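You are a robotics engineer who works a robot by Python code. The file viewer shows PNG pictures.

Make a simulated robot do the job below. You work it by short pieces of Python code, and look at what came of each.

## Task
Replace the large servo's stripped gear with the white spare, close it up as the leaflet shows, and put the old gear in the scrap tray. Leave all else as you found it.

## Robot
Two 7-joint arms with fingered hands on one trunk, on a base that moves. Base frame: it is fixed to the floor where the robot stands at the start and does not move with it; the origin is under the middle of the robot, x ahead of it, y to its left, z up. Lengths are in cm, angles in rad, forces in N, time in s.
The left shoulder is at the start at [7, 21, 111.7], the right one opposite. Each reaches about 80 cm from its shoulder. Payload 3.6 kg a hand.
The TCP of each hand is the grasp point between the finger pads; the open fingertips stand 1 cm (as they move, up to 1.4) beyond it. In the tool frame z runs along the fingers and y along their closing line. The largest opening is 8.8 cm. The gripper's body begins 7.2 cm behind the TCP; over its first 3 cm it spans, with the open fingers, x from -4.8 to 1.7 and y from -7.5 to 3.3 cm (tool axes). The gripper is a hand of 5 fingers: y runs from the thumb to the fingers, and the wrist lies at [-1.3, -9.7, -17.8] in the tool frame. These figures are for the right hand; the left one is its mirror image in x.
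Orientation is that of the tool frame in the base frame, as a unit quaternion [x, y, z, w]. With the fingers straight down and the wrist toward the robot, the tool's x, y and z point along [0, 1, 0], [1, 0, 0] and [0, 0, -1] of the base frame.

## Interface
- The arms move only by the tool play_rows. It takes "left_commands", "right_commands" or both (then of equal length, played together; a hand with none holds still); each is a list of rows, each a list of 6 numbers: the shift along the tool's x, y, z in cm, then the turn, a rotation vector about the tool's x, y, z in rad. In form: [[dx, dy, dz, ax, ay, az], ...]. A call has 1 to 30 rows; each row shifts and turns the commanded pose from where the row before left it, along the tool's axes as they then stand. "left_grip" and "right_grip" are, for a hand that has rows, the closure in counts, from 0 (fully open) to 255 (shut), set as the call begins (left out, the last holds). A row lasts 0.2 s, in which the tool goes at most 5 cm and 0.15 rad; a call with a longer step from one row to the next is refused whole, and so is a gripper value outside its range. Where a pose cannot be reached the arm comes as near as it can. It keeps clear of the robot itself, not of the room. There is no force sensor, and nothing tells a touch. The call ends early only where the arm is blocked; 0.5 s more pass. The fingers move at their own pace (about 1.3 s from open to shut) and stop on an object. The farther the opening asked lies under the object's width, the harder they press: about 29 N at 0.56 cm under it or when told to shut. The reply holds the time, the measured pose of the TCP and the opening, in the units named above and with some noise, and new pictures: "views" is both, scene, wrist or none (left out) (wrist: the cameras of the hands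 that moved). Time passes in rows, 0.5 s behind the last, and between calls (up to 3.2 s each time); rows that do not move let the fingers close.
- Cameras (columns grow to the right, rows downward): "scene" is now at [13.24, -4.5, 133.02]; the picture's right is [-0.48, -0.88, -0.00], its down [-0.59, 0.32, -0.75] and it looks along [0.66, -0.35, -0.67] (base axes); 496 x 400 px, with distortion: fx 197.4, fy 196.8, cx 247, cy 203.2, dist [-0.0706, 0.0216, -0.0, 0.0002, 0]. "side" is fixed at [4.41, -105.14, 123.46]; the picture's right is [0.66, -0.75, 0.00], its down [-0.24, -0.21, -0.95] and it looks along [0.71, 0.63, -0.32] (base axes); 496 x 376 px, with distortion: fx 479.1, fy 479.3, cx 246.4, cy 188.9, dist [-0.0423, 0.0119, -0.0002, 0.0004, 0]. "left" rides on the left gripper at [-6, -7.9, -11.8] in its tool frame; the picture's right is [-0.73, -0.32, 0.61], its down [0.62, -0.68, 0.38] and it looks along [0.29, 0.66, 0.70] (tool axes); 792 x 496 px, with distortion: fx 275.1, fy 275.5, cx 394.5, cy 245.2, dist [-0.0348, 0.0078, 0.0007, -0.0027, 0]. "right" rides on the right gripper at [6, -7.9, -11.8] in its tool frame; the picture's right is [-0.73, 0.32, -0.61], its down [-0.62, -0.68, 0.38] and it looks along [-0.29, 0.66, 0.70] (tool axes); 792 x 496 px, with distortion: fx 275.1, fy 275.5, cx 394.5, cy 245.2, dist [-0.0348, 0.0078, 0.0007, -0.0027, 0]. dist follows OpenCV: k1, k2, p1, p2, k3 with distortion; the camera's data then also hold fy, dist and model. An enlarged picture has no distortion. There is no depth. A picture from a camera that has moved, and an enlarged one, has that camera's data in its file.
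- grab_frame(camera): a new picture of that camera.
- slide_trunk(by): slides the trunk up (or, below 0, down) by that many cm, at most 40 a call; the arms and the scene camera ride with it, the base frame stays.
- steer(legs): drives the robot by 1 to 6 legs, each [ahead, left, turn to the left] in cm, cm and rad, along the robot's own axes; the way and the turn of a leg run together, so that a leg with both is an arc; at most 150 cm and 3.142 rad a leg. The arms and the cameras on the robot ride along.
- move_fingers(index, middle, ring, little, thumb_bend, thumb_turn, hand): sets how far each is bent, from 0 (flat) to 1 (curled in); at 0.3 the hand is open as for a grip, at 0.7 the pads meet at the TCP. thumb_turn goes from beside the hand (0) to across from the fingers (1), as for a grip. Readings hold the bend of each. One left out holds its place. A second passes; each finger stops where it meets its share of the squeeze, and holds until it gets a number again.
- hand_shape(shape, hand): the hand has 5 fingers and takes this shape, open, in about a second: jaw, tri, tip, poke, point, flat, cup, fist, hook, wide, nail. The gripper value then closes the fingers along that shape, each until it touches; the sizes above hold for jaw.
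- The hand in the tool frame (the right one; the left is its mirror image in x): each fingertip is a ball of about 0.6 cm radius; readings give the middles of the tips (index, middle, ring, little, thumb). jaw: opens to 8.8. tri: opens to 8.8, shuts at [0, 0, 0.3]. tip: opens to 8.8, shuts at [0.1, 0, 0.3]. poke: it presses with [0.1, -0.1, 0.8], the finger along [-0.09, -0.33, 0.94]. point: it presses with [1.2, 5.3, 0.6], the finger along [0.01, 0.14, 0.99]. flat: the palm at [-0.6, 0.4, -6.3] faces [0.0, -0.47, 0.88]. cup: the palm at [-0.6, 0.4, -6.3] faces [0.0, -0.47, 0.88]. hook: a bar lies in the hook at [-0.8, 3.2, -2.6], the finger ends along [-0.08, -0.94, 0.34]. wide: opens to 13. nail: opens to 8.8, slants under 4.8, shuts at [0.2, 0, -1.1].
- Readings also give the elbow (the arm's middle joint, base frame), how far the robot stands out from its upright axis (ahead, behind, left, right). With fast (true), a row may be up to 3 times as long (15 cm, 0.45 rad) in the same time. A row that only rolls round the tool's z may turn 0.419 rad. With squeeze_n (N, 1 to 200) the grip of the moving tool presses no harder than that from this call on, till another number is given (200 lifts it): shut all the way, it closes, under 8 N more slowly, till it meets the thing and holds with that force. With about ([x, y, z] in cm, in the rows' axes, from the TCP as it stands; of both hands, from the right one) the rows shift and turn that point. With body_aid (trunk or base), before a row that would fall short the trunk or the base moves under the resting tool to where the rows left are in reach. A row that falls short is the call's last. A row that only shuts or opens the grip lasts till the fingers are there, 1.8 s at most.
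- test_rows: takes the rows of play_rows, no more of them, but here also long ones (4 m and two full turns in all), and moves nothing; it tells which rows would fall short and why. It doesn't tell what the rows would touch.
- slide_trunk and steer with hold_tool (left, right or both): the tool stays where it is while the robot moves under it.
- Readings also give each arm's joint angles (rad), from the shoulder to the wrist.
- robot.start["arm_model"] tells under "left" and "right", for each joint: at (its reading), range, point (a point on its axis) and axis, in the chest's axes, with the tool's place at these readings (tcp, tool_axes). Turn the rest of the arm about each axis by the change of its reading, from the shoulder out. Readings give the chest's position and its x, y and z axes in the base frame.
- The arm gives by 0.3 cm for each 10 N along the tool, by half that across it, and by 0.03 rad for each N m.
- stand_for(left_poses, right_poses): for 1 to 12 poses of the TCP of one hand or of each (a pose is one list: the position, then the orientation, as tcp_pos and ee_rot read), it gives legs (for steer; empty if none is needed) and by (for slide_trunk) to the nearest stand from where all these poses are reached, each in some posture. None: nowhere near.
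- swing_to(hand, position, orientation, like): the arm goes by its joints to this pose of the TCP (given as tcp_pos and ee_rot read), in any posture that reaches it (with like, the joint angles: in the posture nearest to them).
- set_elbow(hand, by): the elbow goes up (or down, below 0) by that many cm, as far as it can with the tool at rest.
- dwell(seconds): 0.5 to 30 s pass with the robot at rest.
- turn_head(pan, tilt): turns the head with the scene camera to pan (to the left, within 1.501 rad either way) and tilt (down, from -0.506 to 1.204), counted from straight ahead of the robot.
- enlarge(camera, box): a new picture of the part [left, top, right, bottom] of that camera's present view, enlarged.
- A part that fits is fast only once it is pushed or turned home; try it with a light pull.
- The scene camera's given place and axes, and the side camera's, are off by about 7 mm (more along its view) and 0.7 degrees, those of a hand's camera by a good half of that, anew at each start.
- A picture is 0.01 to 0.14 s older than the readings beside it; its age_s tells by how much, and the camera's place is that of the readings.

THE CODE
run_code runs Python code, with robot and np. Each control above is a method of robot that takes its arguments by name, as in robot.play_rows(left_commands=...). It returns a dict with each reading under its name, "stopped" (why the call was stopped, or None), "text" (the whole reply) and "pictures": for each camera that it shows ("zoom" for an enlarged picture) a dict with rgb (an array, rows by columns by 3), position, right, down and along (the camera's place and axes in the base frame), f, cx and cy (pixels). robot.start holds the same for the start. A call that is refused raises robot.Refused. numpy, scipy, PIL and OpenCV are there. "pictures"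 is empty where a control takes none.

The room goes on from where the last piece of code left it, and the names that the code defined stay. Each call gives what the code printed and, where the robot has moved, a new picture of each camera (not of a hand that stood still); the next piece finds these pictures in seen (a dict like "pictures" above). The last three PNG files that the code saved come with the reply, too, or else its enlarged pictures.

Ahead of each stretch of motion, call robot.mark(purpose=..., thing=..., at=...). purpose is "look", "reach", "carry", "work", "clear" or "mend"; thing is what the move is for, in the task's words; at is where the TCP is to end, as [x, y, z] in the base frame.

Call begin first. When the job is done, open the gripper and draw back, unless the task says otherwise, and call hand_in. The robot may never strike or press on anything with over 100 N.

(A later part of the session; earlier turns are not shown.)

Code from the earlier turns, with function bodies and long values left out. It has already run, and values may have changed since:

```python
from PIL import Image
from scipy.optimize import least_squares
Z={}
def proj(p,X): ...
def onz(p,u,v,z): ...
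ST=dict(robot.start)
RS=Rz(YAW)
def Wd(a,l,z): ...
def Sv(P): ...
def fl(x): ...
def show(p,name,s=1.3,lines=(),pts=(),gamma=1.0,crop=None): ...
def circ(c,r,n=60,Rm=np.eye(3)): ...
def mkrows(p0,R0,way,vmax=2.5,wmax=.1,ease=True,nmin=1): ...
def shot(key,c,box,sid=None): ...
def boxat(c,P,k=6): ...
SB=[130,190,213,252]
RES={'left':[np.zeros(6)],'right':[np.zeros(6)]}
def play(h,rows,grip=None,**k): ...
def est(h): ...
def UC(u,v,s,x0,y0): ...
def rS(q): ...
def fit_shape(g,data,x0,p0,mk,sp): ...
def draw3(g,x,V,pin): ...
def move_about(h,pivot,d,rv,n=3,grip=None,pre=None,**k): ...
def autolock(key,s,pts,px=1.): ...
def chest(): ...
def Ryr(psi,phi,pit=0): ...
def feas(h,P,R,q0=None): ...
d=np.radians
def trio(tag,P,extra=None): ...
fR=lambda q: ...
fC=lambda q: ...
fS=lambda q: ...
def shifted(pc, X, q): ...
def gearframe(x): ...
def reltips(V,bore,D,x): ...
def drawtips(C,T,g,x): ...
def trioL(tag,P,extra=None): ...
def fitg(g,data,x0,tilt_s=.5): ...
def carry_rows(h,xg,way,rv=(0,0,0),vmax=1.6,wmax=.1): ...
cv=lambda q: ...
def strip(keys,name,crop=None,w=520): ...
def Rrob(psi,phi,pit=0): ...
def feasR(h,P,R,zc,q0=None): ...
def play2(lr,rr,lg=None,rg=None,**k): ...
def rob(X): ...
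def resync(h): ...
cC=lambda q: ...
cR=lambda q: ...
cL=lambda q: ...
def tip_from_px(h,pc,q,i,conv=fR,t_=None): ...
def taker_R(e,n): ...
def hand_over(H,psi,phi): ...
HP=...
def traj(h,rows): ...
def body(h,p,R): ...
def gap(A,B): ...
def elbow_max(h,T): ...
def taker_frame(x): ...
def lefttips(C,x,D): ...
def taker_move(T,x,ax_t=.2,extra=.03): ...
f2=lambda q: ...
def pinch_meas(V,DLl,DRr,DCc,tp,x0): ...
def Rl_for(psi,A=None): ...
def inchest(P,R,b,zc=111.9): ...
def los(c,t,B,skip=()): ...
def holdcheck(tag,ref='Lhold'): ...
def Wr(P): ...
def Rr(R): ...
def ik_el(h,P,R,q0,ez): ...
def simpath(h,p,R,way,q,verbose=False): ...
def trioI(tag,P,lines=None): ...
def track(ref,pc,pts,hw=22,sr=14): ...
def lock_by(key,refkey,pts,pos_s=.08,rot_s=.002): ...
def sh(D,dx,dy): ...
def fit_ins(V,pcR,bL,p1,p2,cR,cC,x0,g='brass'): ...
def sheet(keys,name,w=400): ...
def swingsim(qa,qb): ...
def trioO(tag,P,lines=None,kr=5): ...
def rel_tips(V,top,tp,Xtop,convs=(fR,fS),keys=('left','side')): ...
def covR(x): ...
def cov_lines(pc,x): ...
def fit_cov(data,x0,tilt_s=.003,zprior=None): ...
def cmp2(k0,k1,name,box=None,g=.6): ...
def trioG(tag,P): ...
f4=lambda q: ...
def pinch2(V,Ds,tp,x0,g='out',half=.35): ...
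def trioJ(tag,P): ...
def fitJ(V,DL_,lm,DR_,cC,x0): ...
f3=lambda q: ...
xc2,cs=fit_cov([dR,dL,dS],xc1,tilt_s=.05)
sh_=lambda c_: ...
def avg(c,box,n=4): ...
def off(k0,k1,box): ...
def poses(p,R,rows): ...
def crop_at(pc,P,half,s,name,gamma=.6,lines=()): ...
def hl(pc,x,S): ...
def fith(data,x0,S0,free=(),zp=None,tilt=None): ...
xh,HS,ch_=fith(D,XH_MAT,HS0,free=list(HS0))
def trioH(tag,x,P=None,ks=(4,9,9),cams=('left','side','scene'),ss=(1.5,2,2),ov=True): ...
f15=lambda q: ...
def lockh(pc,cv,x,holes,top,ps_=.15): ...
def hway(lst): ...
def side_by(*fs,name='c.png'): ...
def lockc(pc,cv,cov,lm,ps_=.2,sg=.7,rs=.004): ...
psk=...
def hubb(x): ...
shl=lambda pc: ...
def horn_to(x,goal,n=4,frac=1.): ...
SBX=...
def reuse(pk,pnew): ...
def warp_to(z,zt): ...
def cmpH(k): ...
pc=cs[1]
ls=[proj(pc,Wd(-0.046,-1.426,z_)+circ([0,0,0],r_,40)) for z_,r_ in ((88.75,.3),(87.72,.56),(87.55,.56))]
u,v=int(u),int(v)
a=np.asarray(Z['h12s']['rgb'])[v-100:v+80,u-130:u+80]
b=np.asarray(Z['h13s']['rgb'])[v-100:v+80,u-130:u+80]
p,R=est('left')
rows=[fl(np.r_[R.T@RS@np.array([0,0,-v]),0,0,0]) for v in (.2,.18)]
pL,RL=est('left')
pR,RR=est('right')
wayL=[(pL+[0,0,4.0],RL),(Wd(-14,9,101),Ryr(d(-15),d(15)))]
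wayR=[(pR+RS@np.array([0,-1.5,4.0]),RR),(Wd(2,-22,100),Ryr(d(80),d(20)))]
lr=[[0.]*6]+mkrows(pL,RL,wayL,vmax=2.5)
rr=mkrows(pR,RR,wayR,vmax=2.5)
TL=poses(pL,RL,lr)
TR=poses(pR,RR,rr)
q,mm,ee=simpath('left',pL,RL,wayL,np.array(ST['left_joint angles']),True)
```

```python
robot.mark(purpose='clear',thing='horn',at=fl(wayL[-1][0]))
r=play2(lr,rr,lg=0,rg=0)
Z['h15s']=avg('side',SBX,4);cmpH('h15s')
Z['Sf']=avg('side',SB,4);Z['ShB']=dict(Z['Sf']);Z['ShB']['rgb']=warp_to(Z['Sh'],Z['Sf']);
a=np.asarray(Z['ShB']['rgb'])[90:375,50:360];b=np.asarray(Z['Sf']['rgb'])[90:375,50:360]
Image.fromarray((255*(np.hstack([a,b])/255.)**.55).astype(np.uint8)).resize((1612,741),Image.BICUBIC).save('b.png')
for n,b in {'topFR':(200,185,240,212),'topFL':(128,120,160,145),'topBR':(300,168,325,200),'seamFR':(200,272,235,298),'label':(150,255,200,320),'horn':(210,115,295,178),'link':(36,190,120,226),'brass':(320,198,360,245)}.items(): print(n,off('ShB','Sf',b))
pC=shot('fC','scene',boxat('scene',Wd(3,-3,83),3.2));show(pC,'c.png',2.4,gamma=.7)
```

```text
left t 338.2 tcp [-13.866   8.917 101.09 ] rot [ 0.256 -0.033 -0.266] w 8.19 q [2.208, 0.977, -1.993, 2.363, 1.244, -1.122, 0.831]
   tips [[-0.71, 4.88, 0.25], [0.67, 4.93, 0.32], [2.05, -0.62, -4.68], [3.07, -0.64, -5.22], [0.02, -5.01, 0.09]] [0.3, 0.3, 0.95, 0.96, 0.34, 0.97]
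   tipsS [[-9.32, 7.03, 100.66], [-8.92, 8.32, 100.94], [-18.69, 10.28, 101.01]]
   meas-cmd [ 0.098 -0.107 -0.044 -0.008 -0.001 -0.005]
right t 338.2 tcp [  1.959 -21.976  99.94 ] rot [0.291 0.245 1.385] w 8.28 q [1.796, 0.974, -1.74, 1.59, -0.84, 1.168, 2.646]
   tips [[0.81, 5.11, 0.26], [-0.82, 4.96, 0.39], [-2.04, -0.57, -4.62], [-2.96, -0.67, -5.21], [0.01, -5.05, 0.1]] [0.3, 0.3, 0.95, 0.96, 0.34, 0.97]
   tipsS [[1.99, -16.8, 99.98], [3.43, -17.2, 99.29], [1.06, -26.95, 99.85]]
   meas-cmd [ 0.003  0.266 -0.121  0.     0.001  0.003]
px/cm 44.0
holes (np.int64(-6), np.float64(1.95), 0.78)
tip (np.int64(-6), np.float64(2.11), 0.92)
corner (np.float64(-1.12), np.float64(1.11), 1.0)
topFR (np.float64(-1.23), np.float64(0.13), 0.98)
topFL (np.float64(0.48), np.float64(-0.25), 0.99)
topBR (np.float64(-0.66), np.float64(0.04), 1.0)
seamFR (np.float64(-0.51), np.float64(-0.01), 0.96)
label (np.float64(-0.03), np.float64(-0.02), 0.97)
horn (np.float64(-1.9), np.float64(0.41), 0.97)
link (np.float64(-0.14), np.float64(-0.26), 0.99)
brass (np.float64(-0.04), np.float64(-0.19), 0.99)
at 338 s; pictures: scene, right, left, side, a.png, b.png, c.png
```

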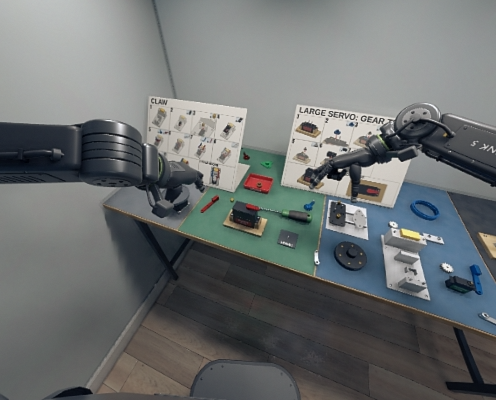

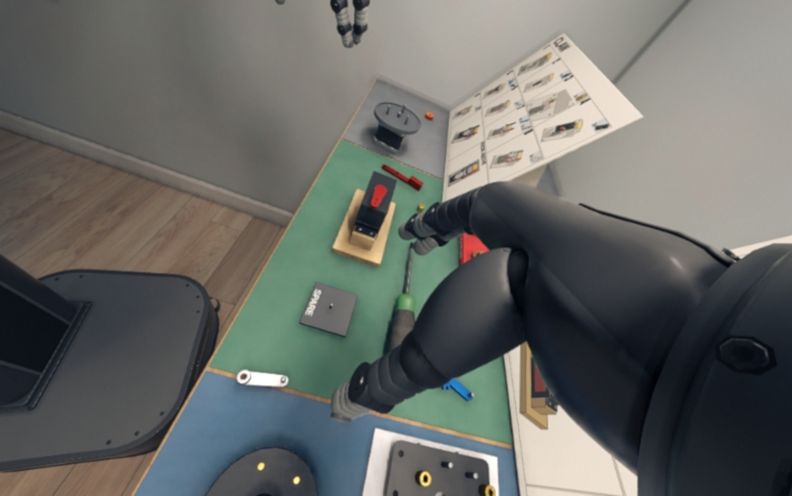

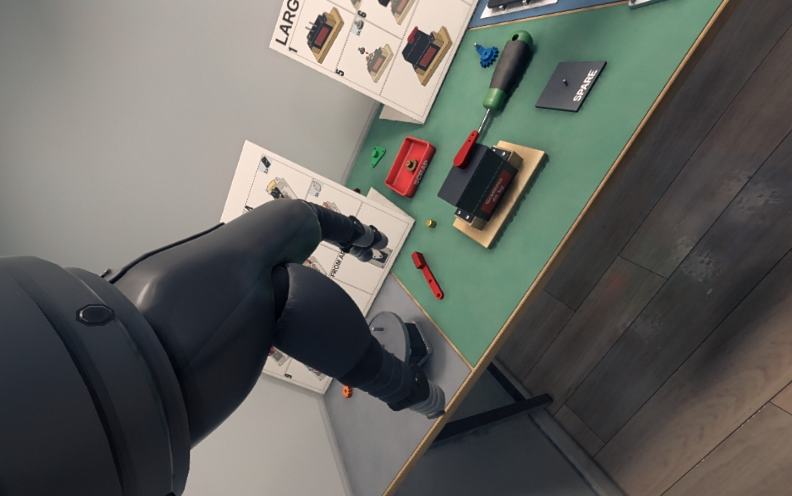

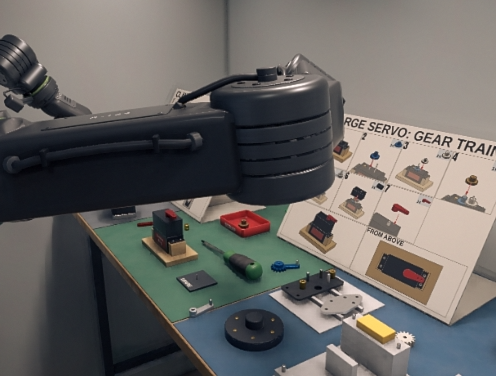

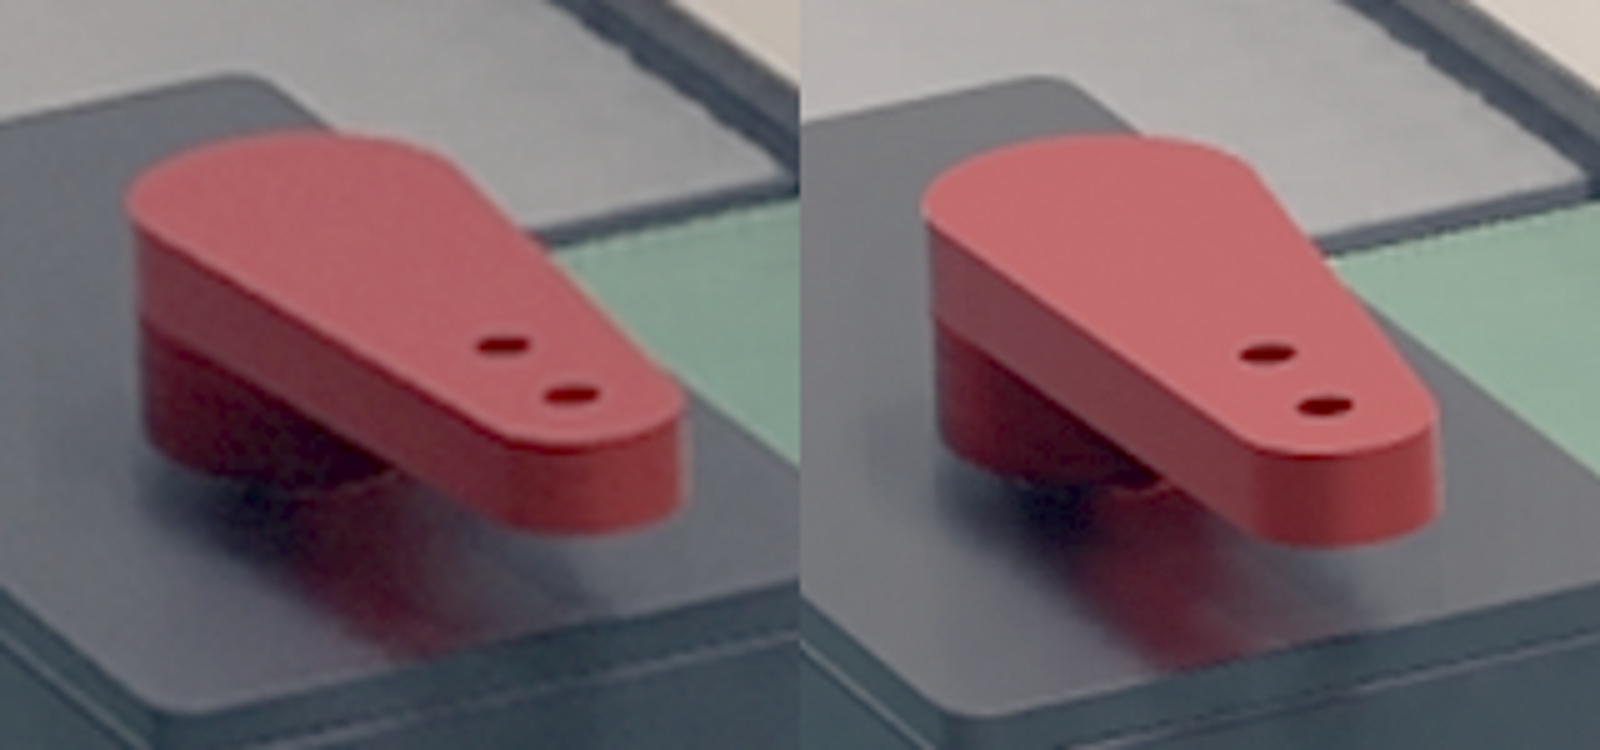

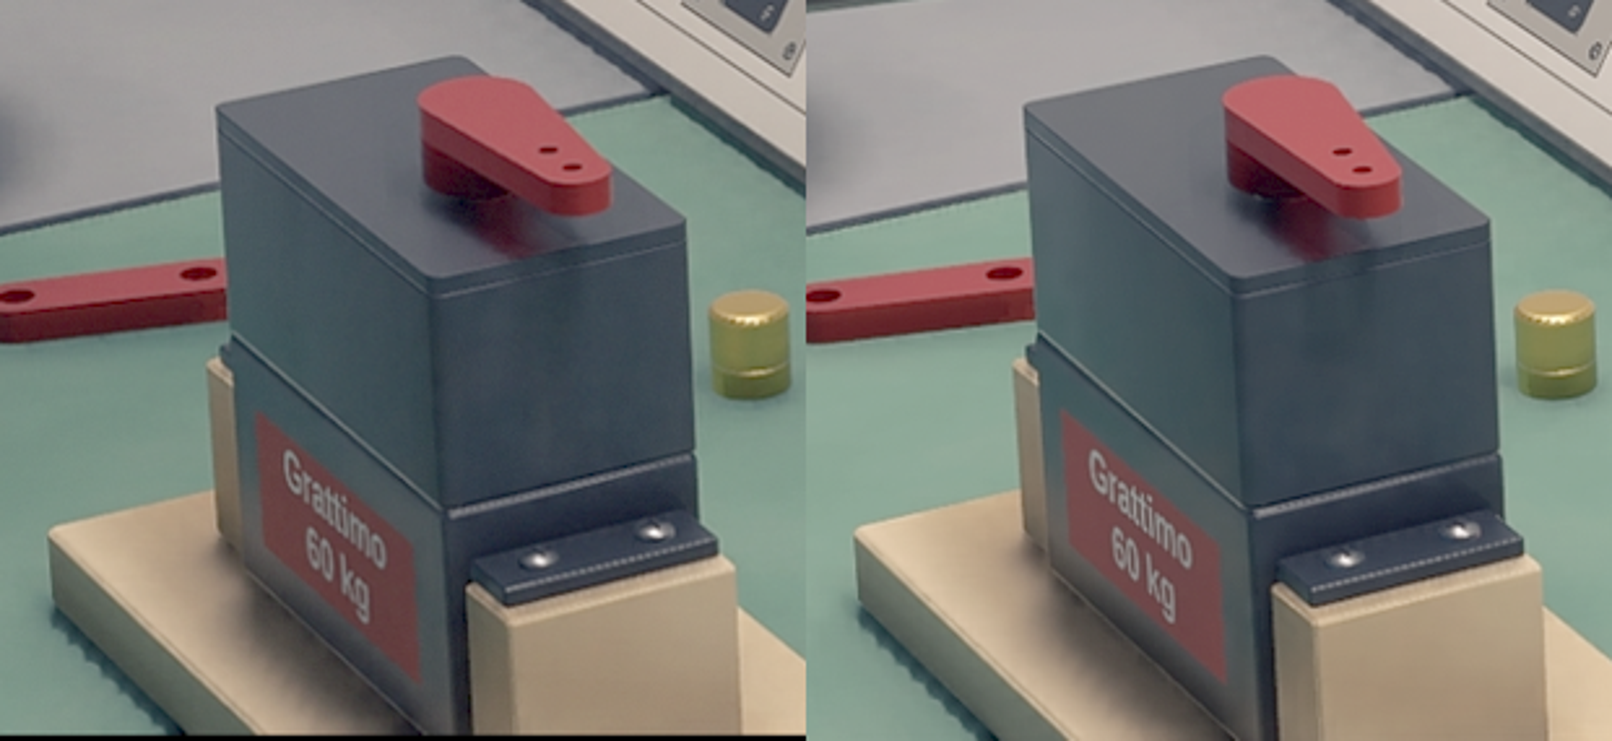

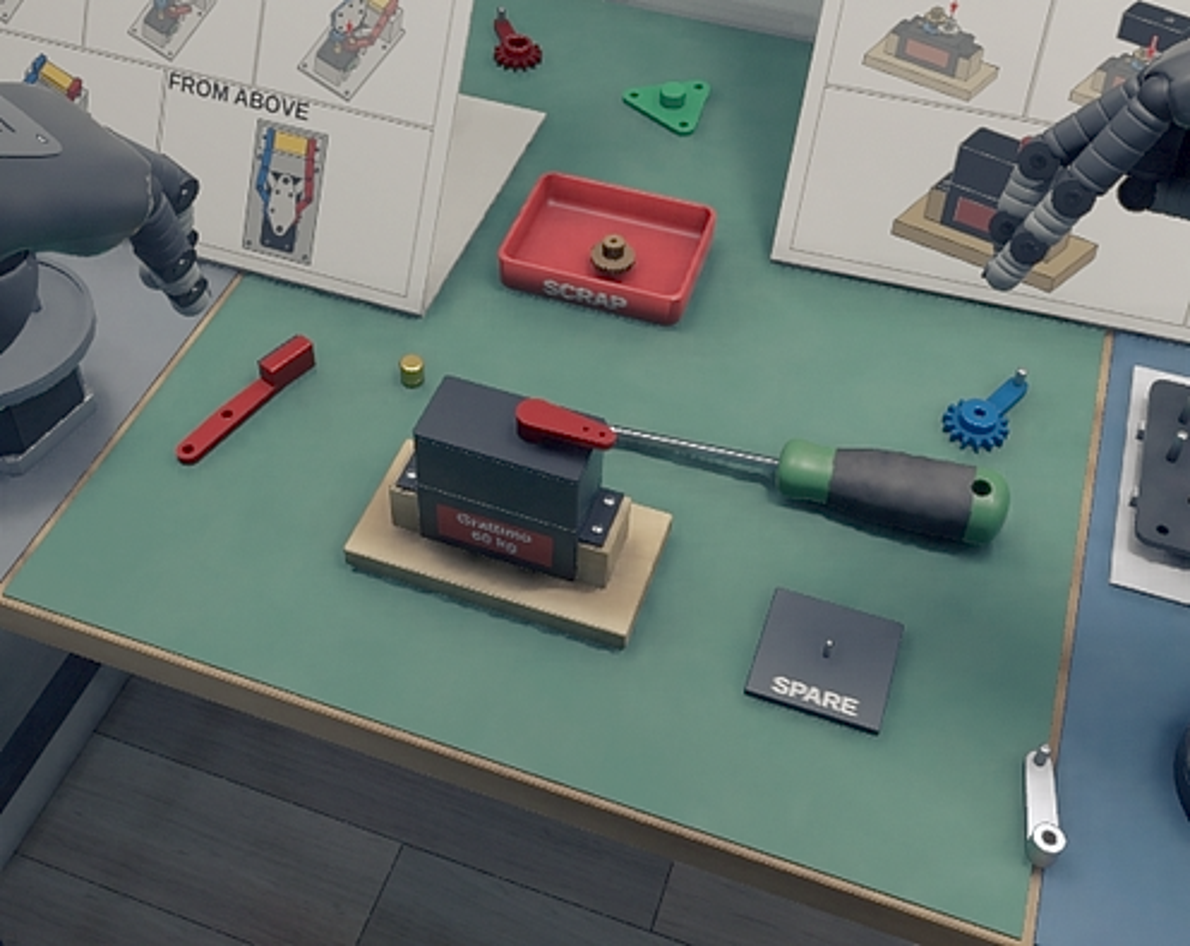

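```python
pS=reuse(psk,Z['h15s']);u,v=proj(psk,Wd(0,-3.6,89.2));u,v=int(u),int(v)
for n,hs in (('start',[(503,345),(571,394)]),('now',[(1267-800,353),(1324-800,406)])):
    P=[Sv(onz(pS,UC(*q,5,u-100,v-70),89.24)) if False else None for q in hs]
    def f(x):
        Hh=hl(pS,np.r_[-0.046,-1.426,x[0],0,0,x[1]],HS)[1];return (Hh-np.array([UC(*q,5,u-100,v-70) for q in hs])).ravel()
    s=least_squares(f,[89.24,0]);print(n,'top z',round(s.x[0],3),'yaw deg',round(np.degrees(s.x[1]),1),s.fun.round(1))
s0=robot.start['pictures']['side']['rgb'];s1=robot.grab_frame(camera='side')['pictures']['side']['rgb']
a=np.asarray(s0)[150:376,70:496];b=np.asarray(s1)[150:376,70:496]
Image.fromarray((255*(np.vstack([a,b])/255.)**.7).astype(np.uint8)).resize((1278,1356),Image.BICUBIC).save('a.png')
Image.fromarray((255*(np.hstack([np.asarray(robot.start['pictures']['scene']['rgb']),np.asarray(robot.grab_frame(camera='scene')['pictures']['scene']['rgb'])])/255.)**.7).astype(np.uint8)).resize((1984,800),Image.BICUBIC).save('b.png')
pT=shot('fT','left',boxat('left',Wd(9,-1,84),3.5));show(pT,'c.png',1.6,gamma=.7)
```

```text
intr [0.0, 0.0, 0.0]
start top z 89.261 yaw deg 0.9 [-0.1 -0.   0.   0. ]
now top z 89.253 yaw deg -3.5 [-0.   0.2  0.  -0.2]
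at 338 s; pictures: a.png, b.png, c.png
```

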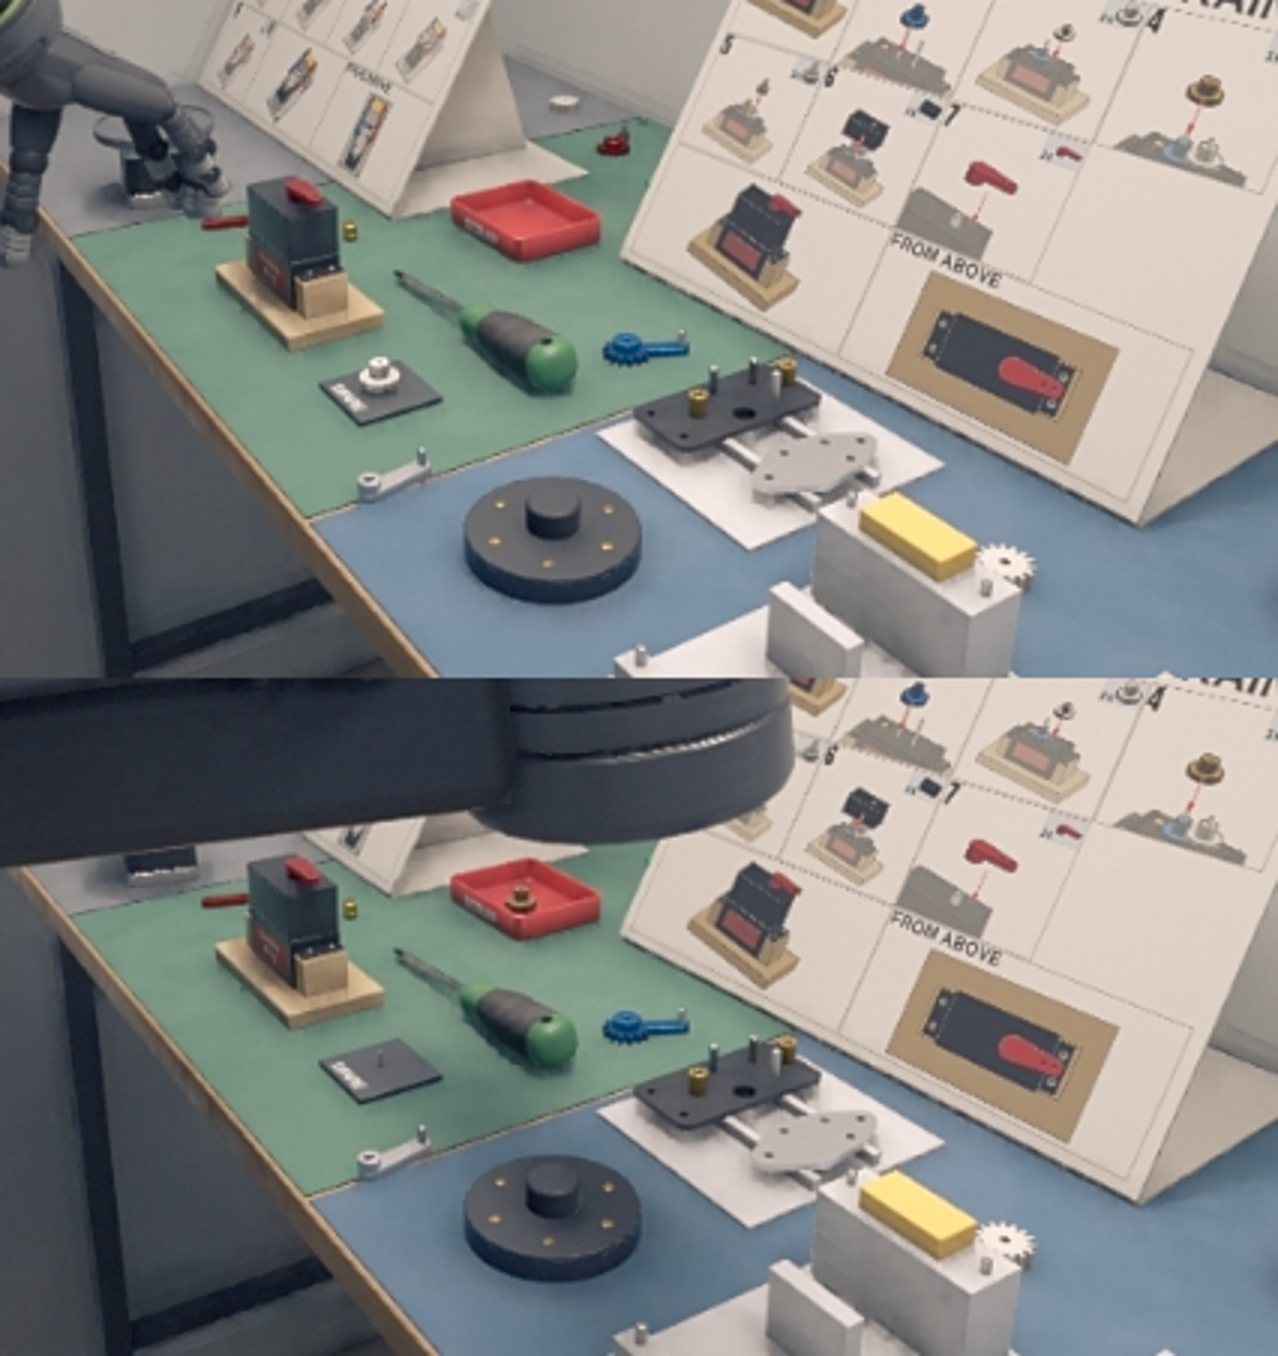

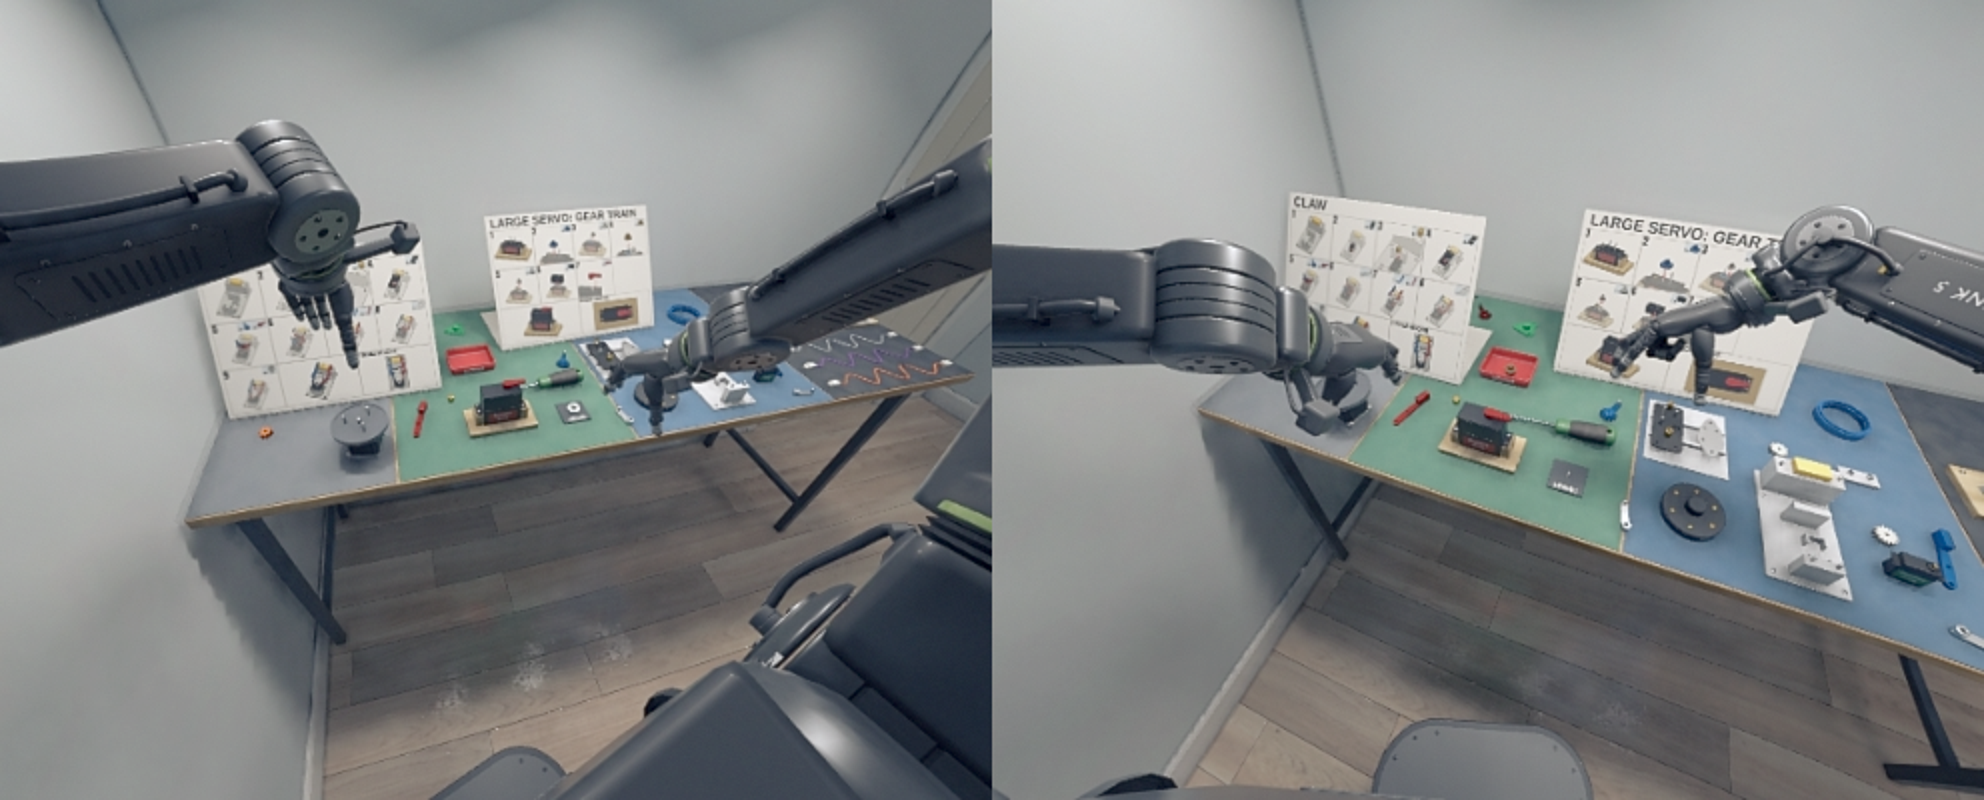

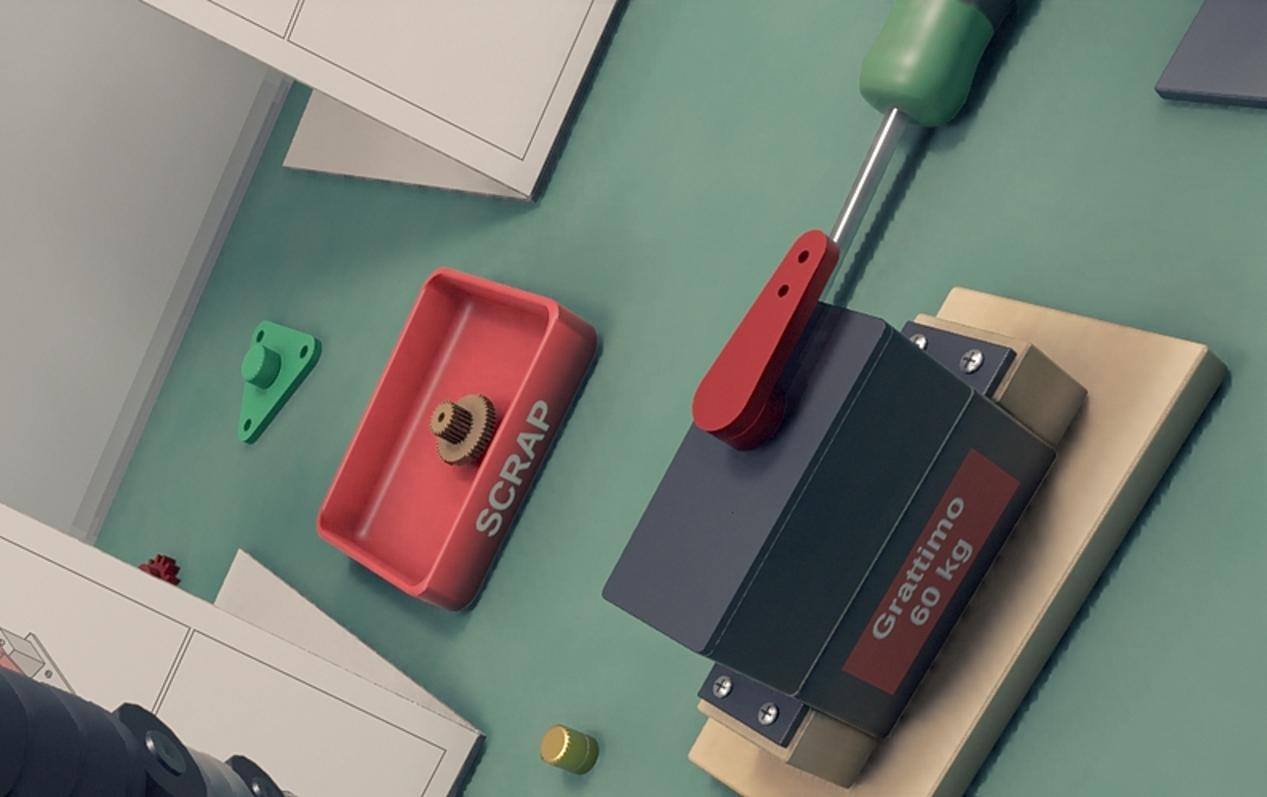

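Request:
hand_in()

```text
Handed in.
```

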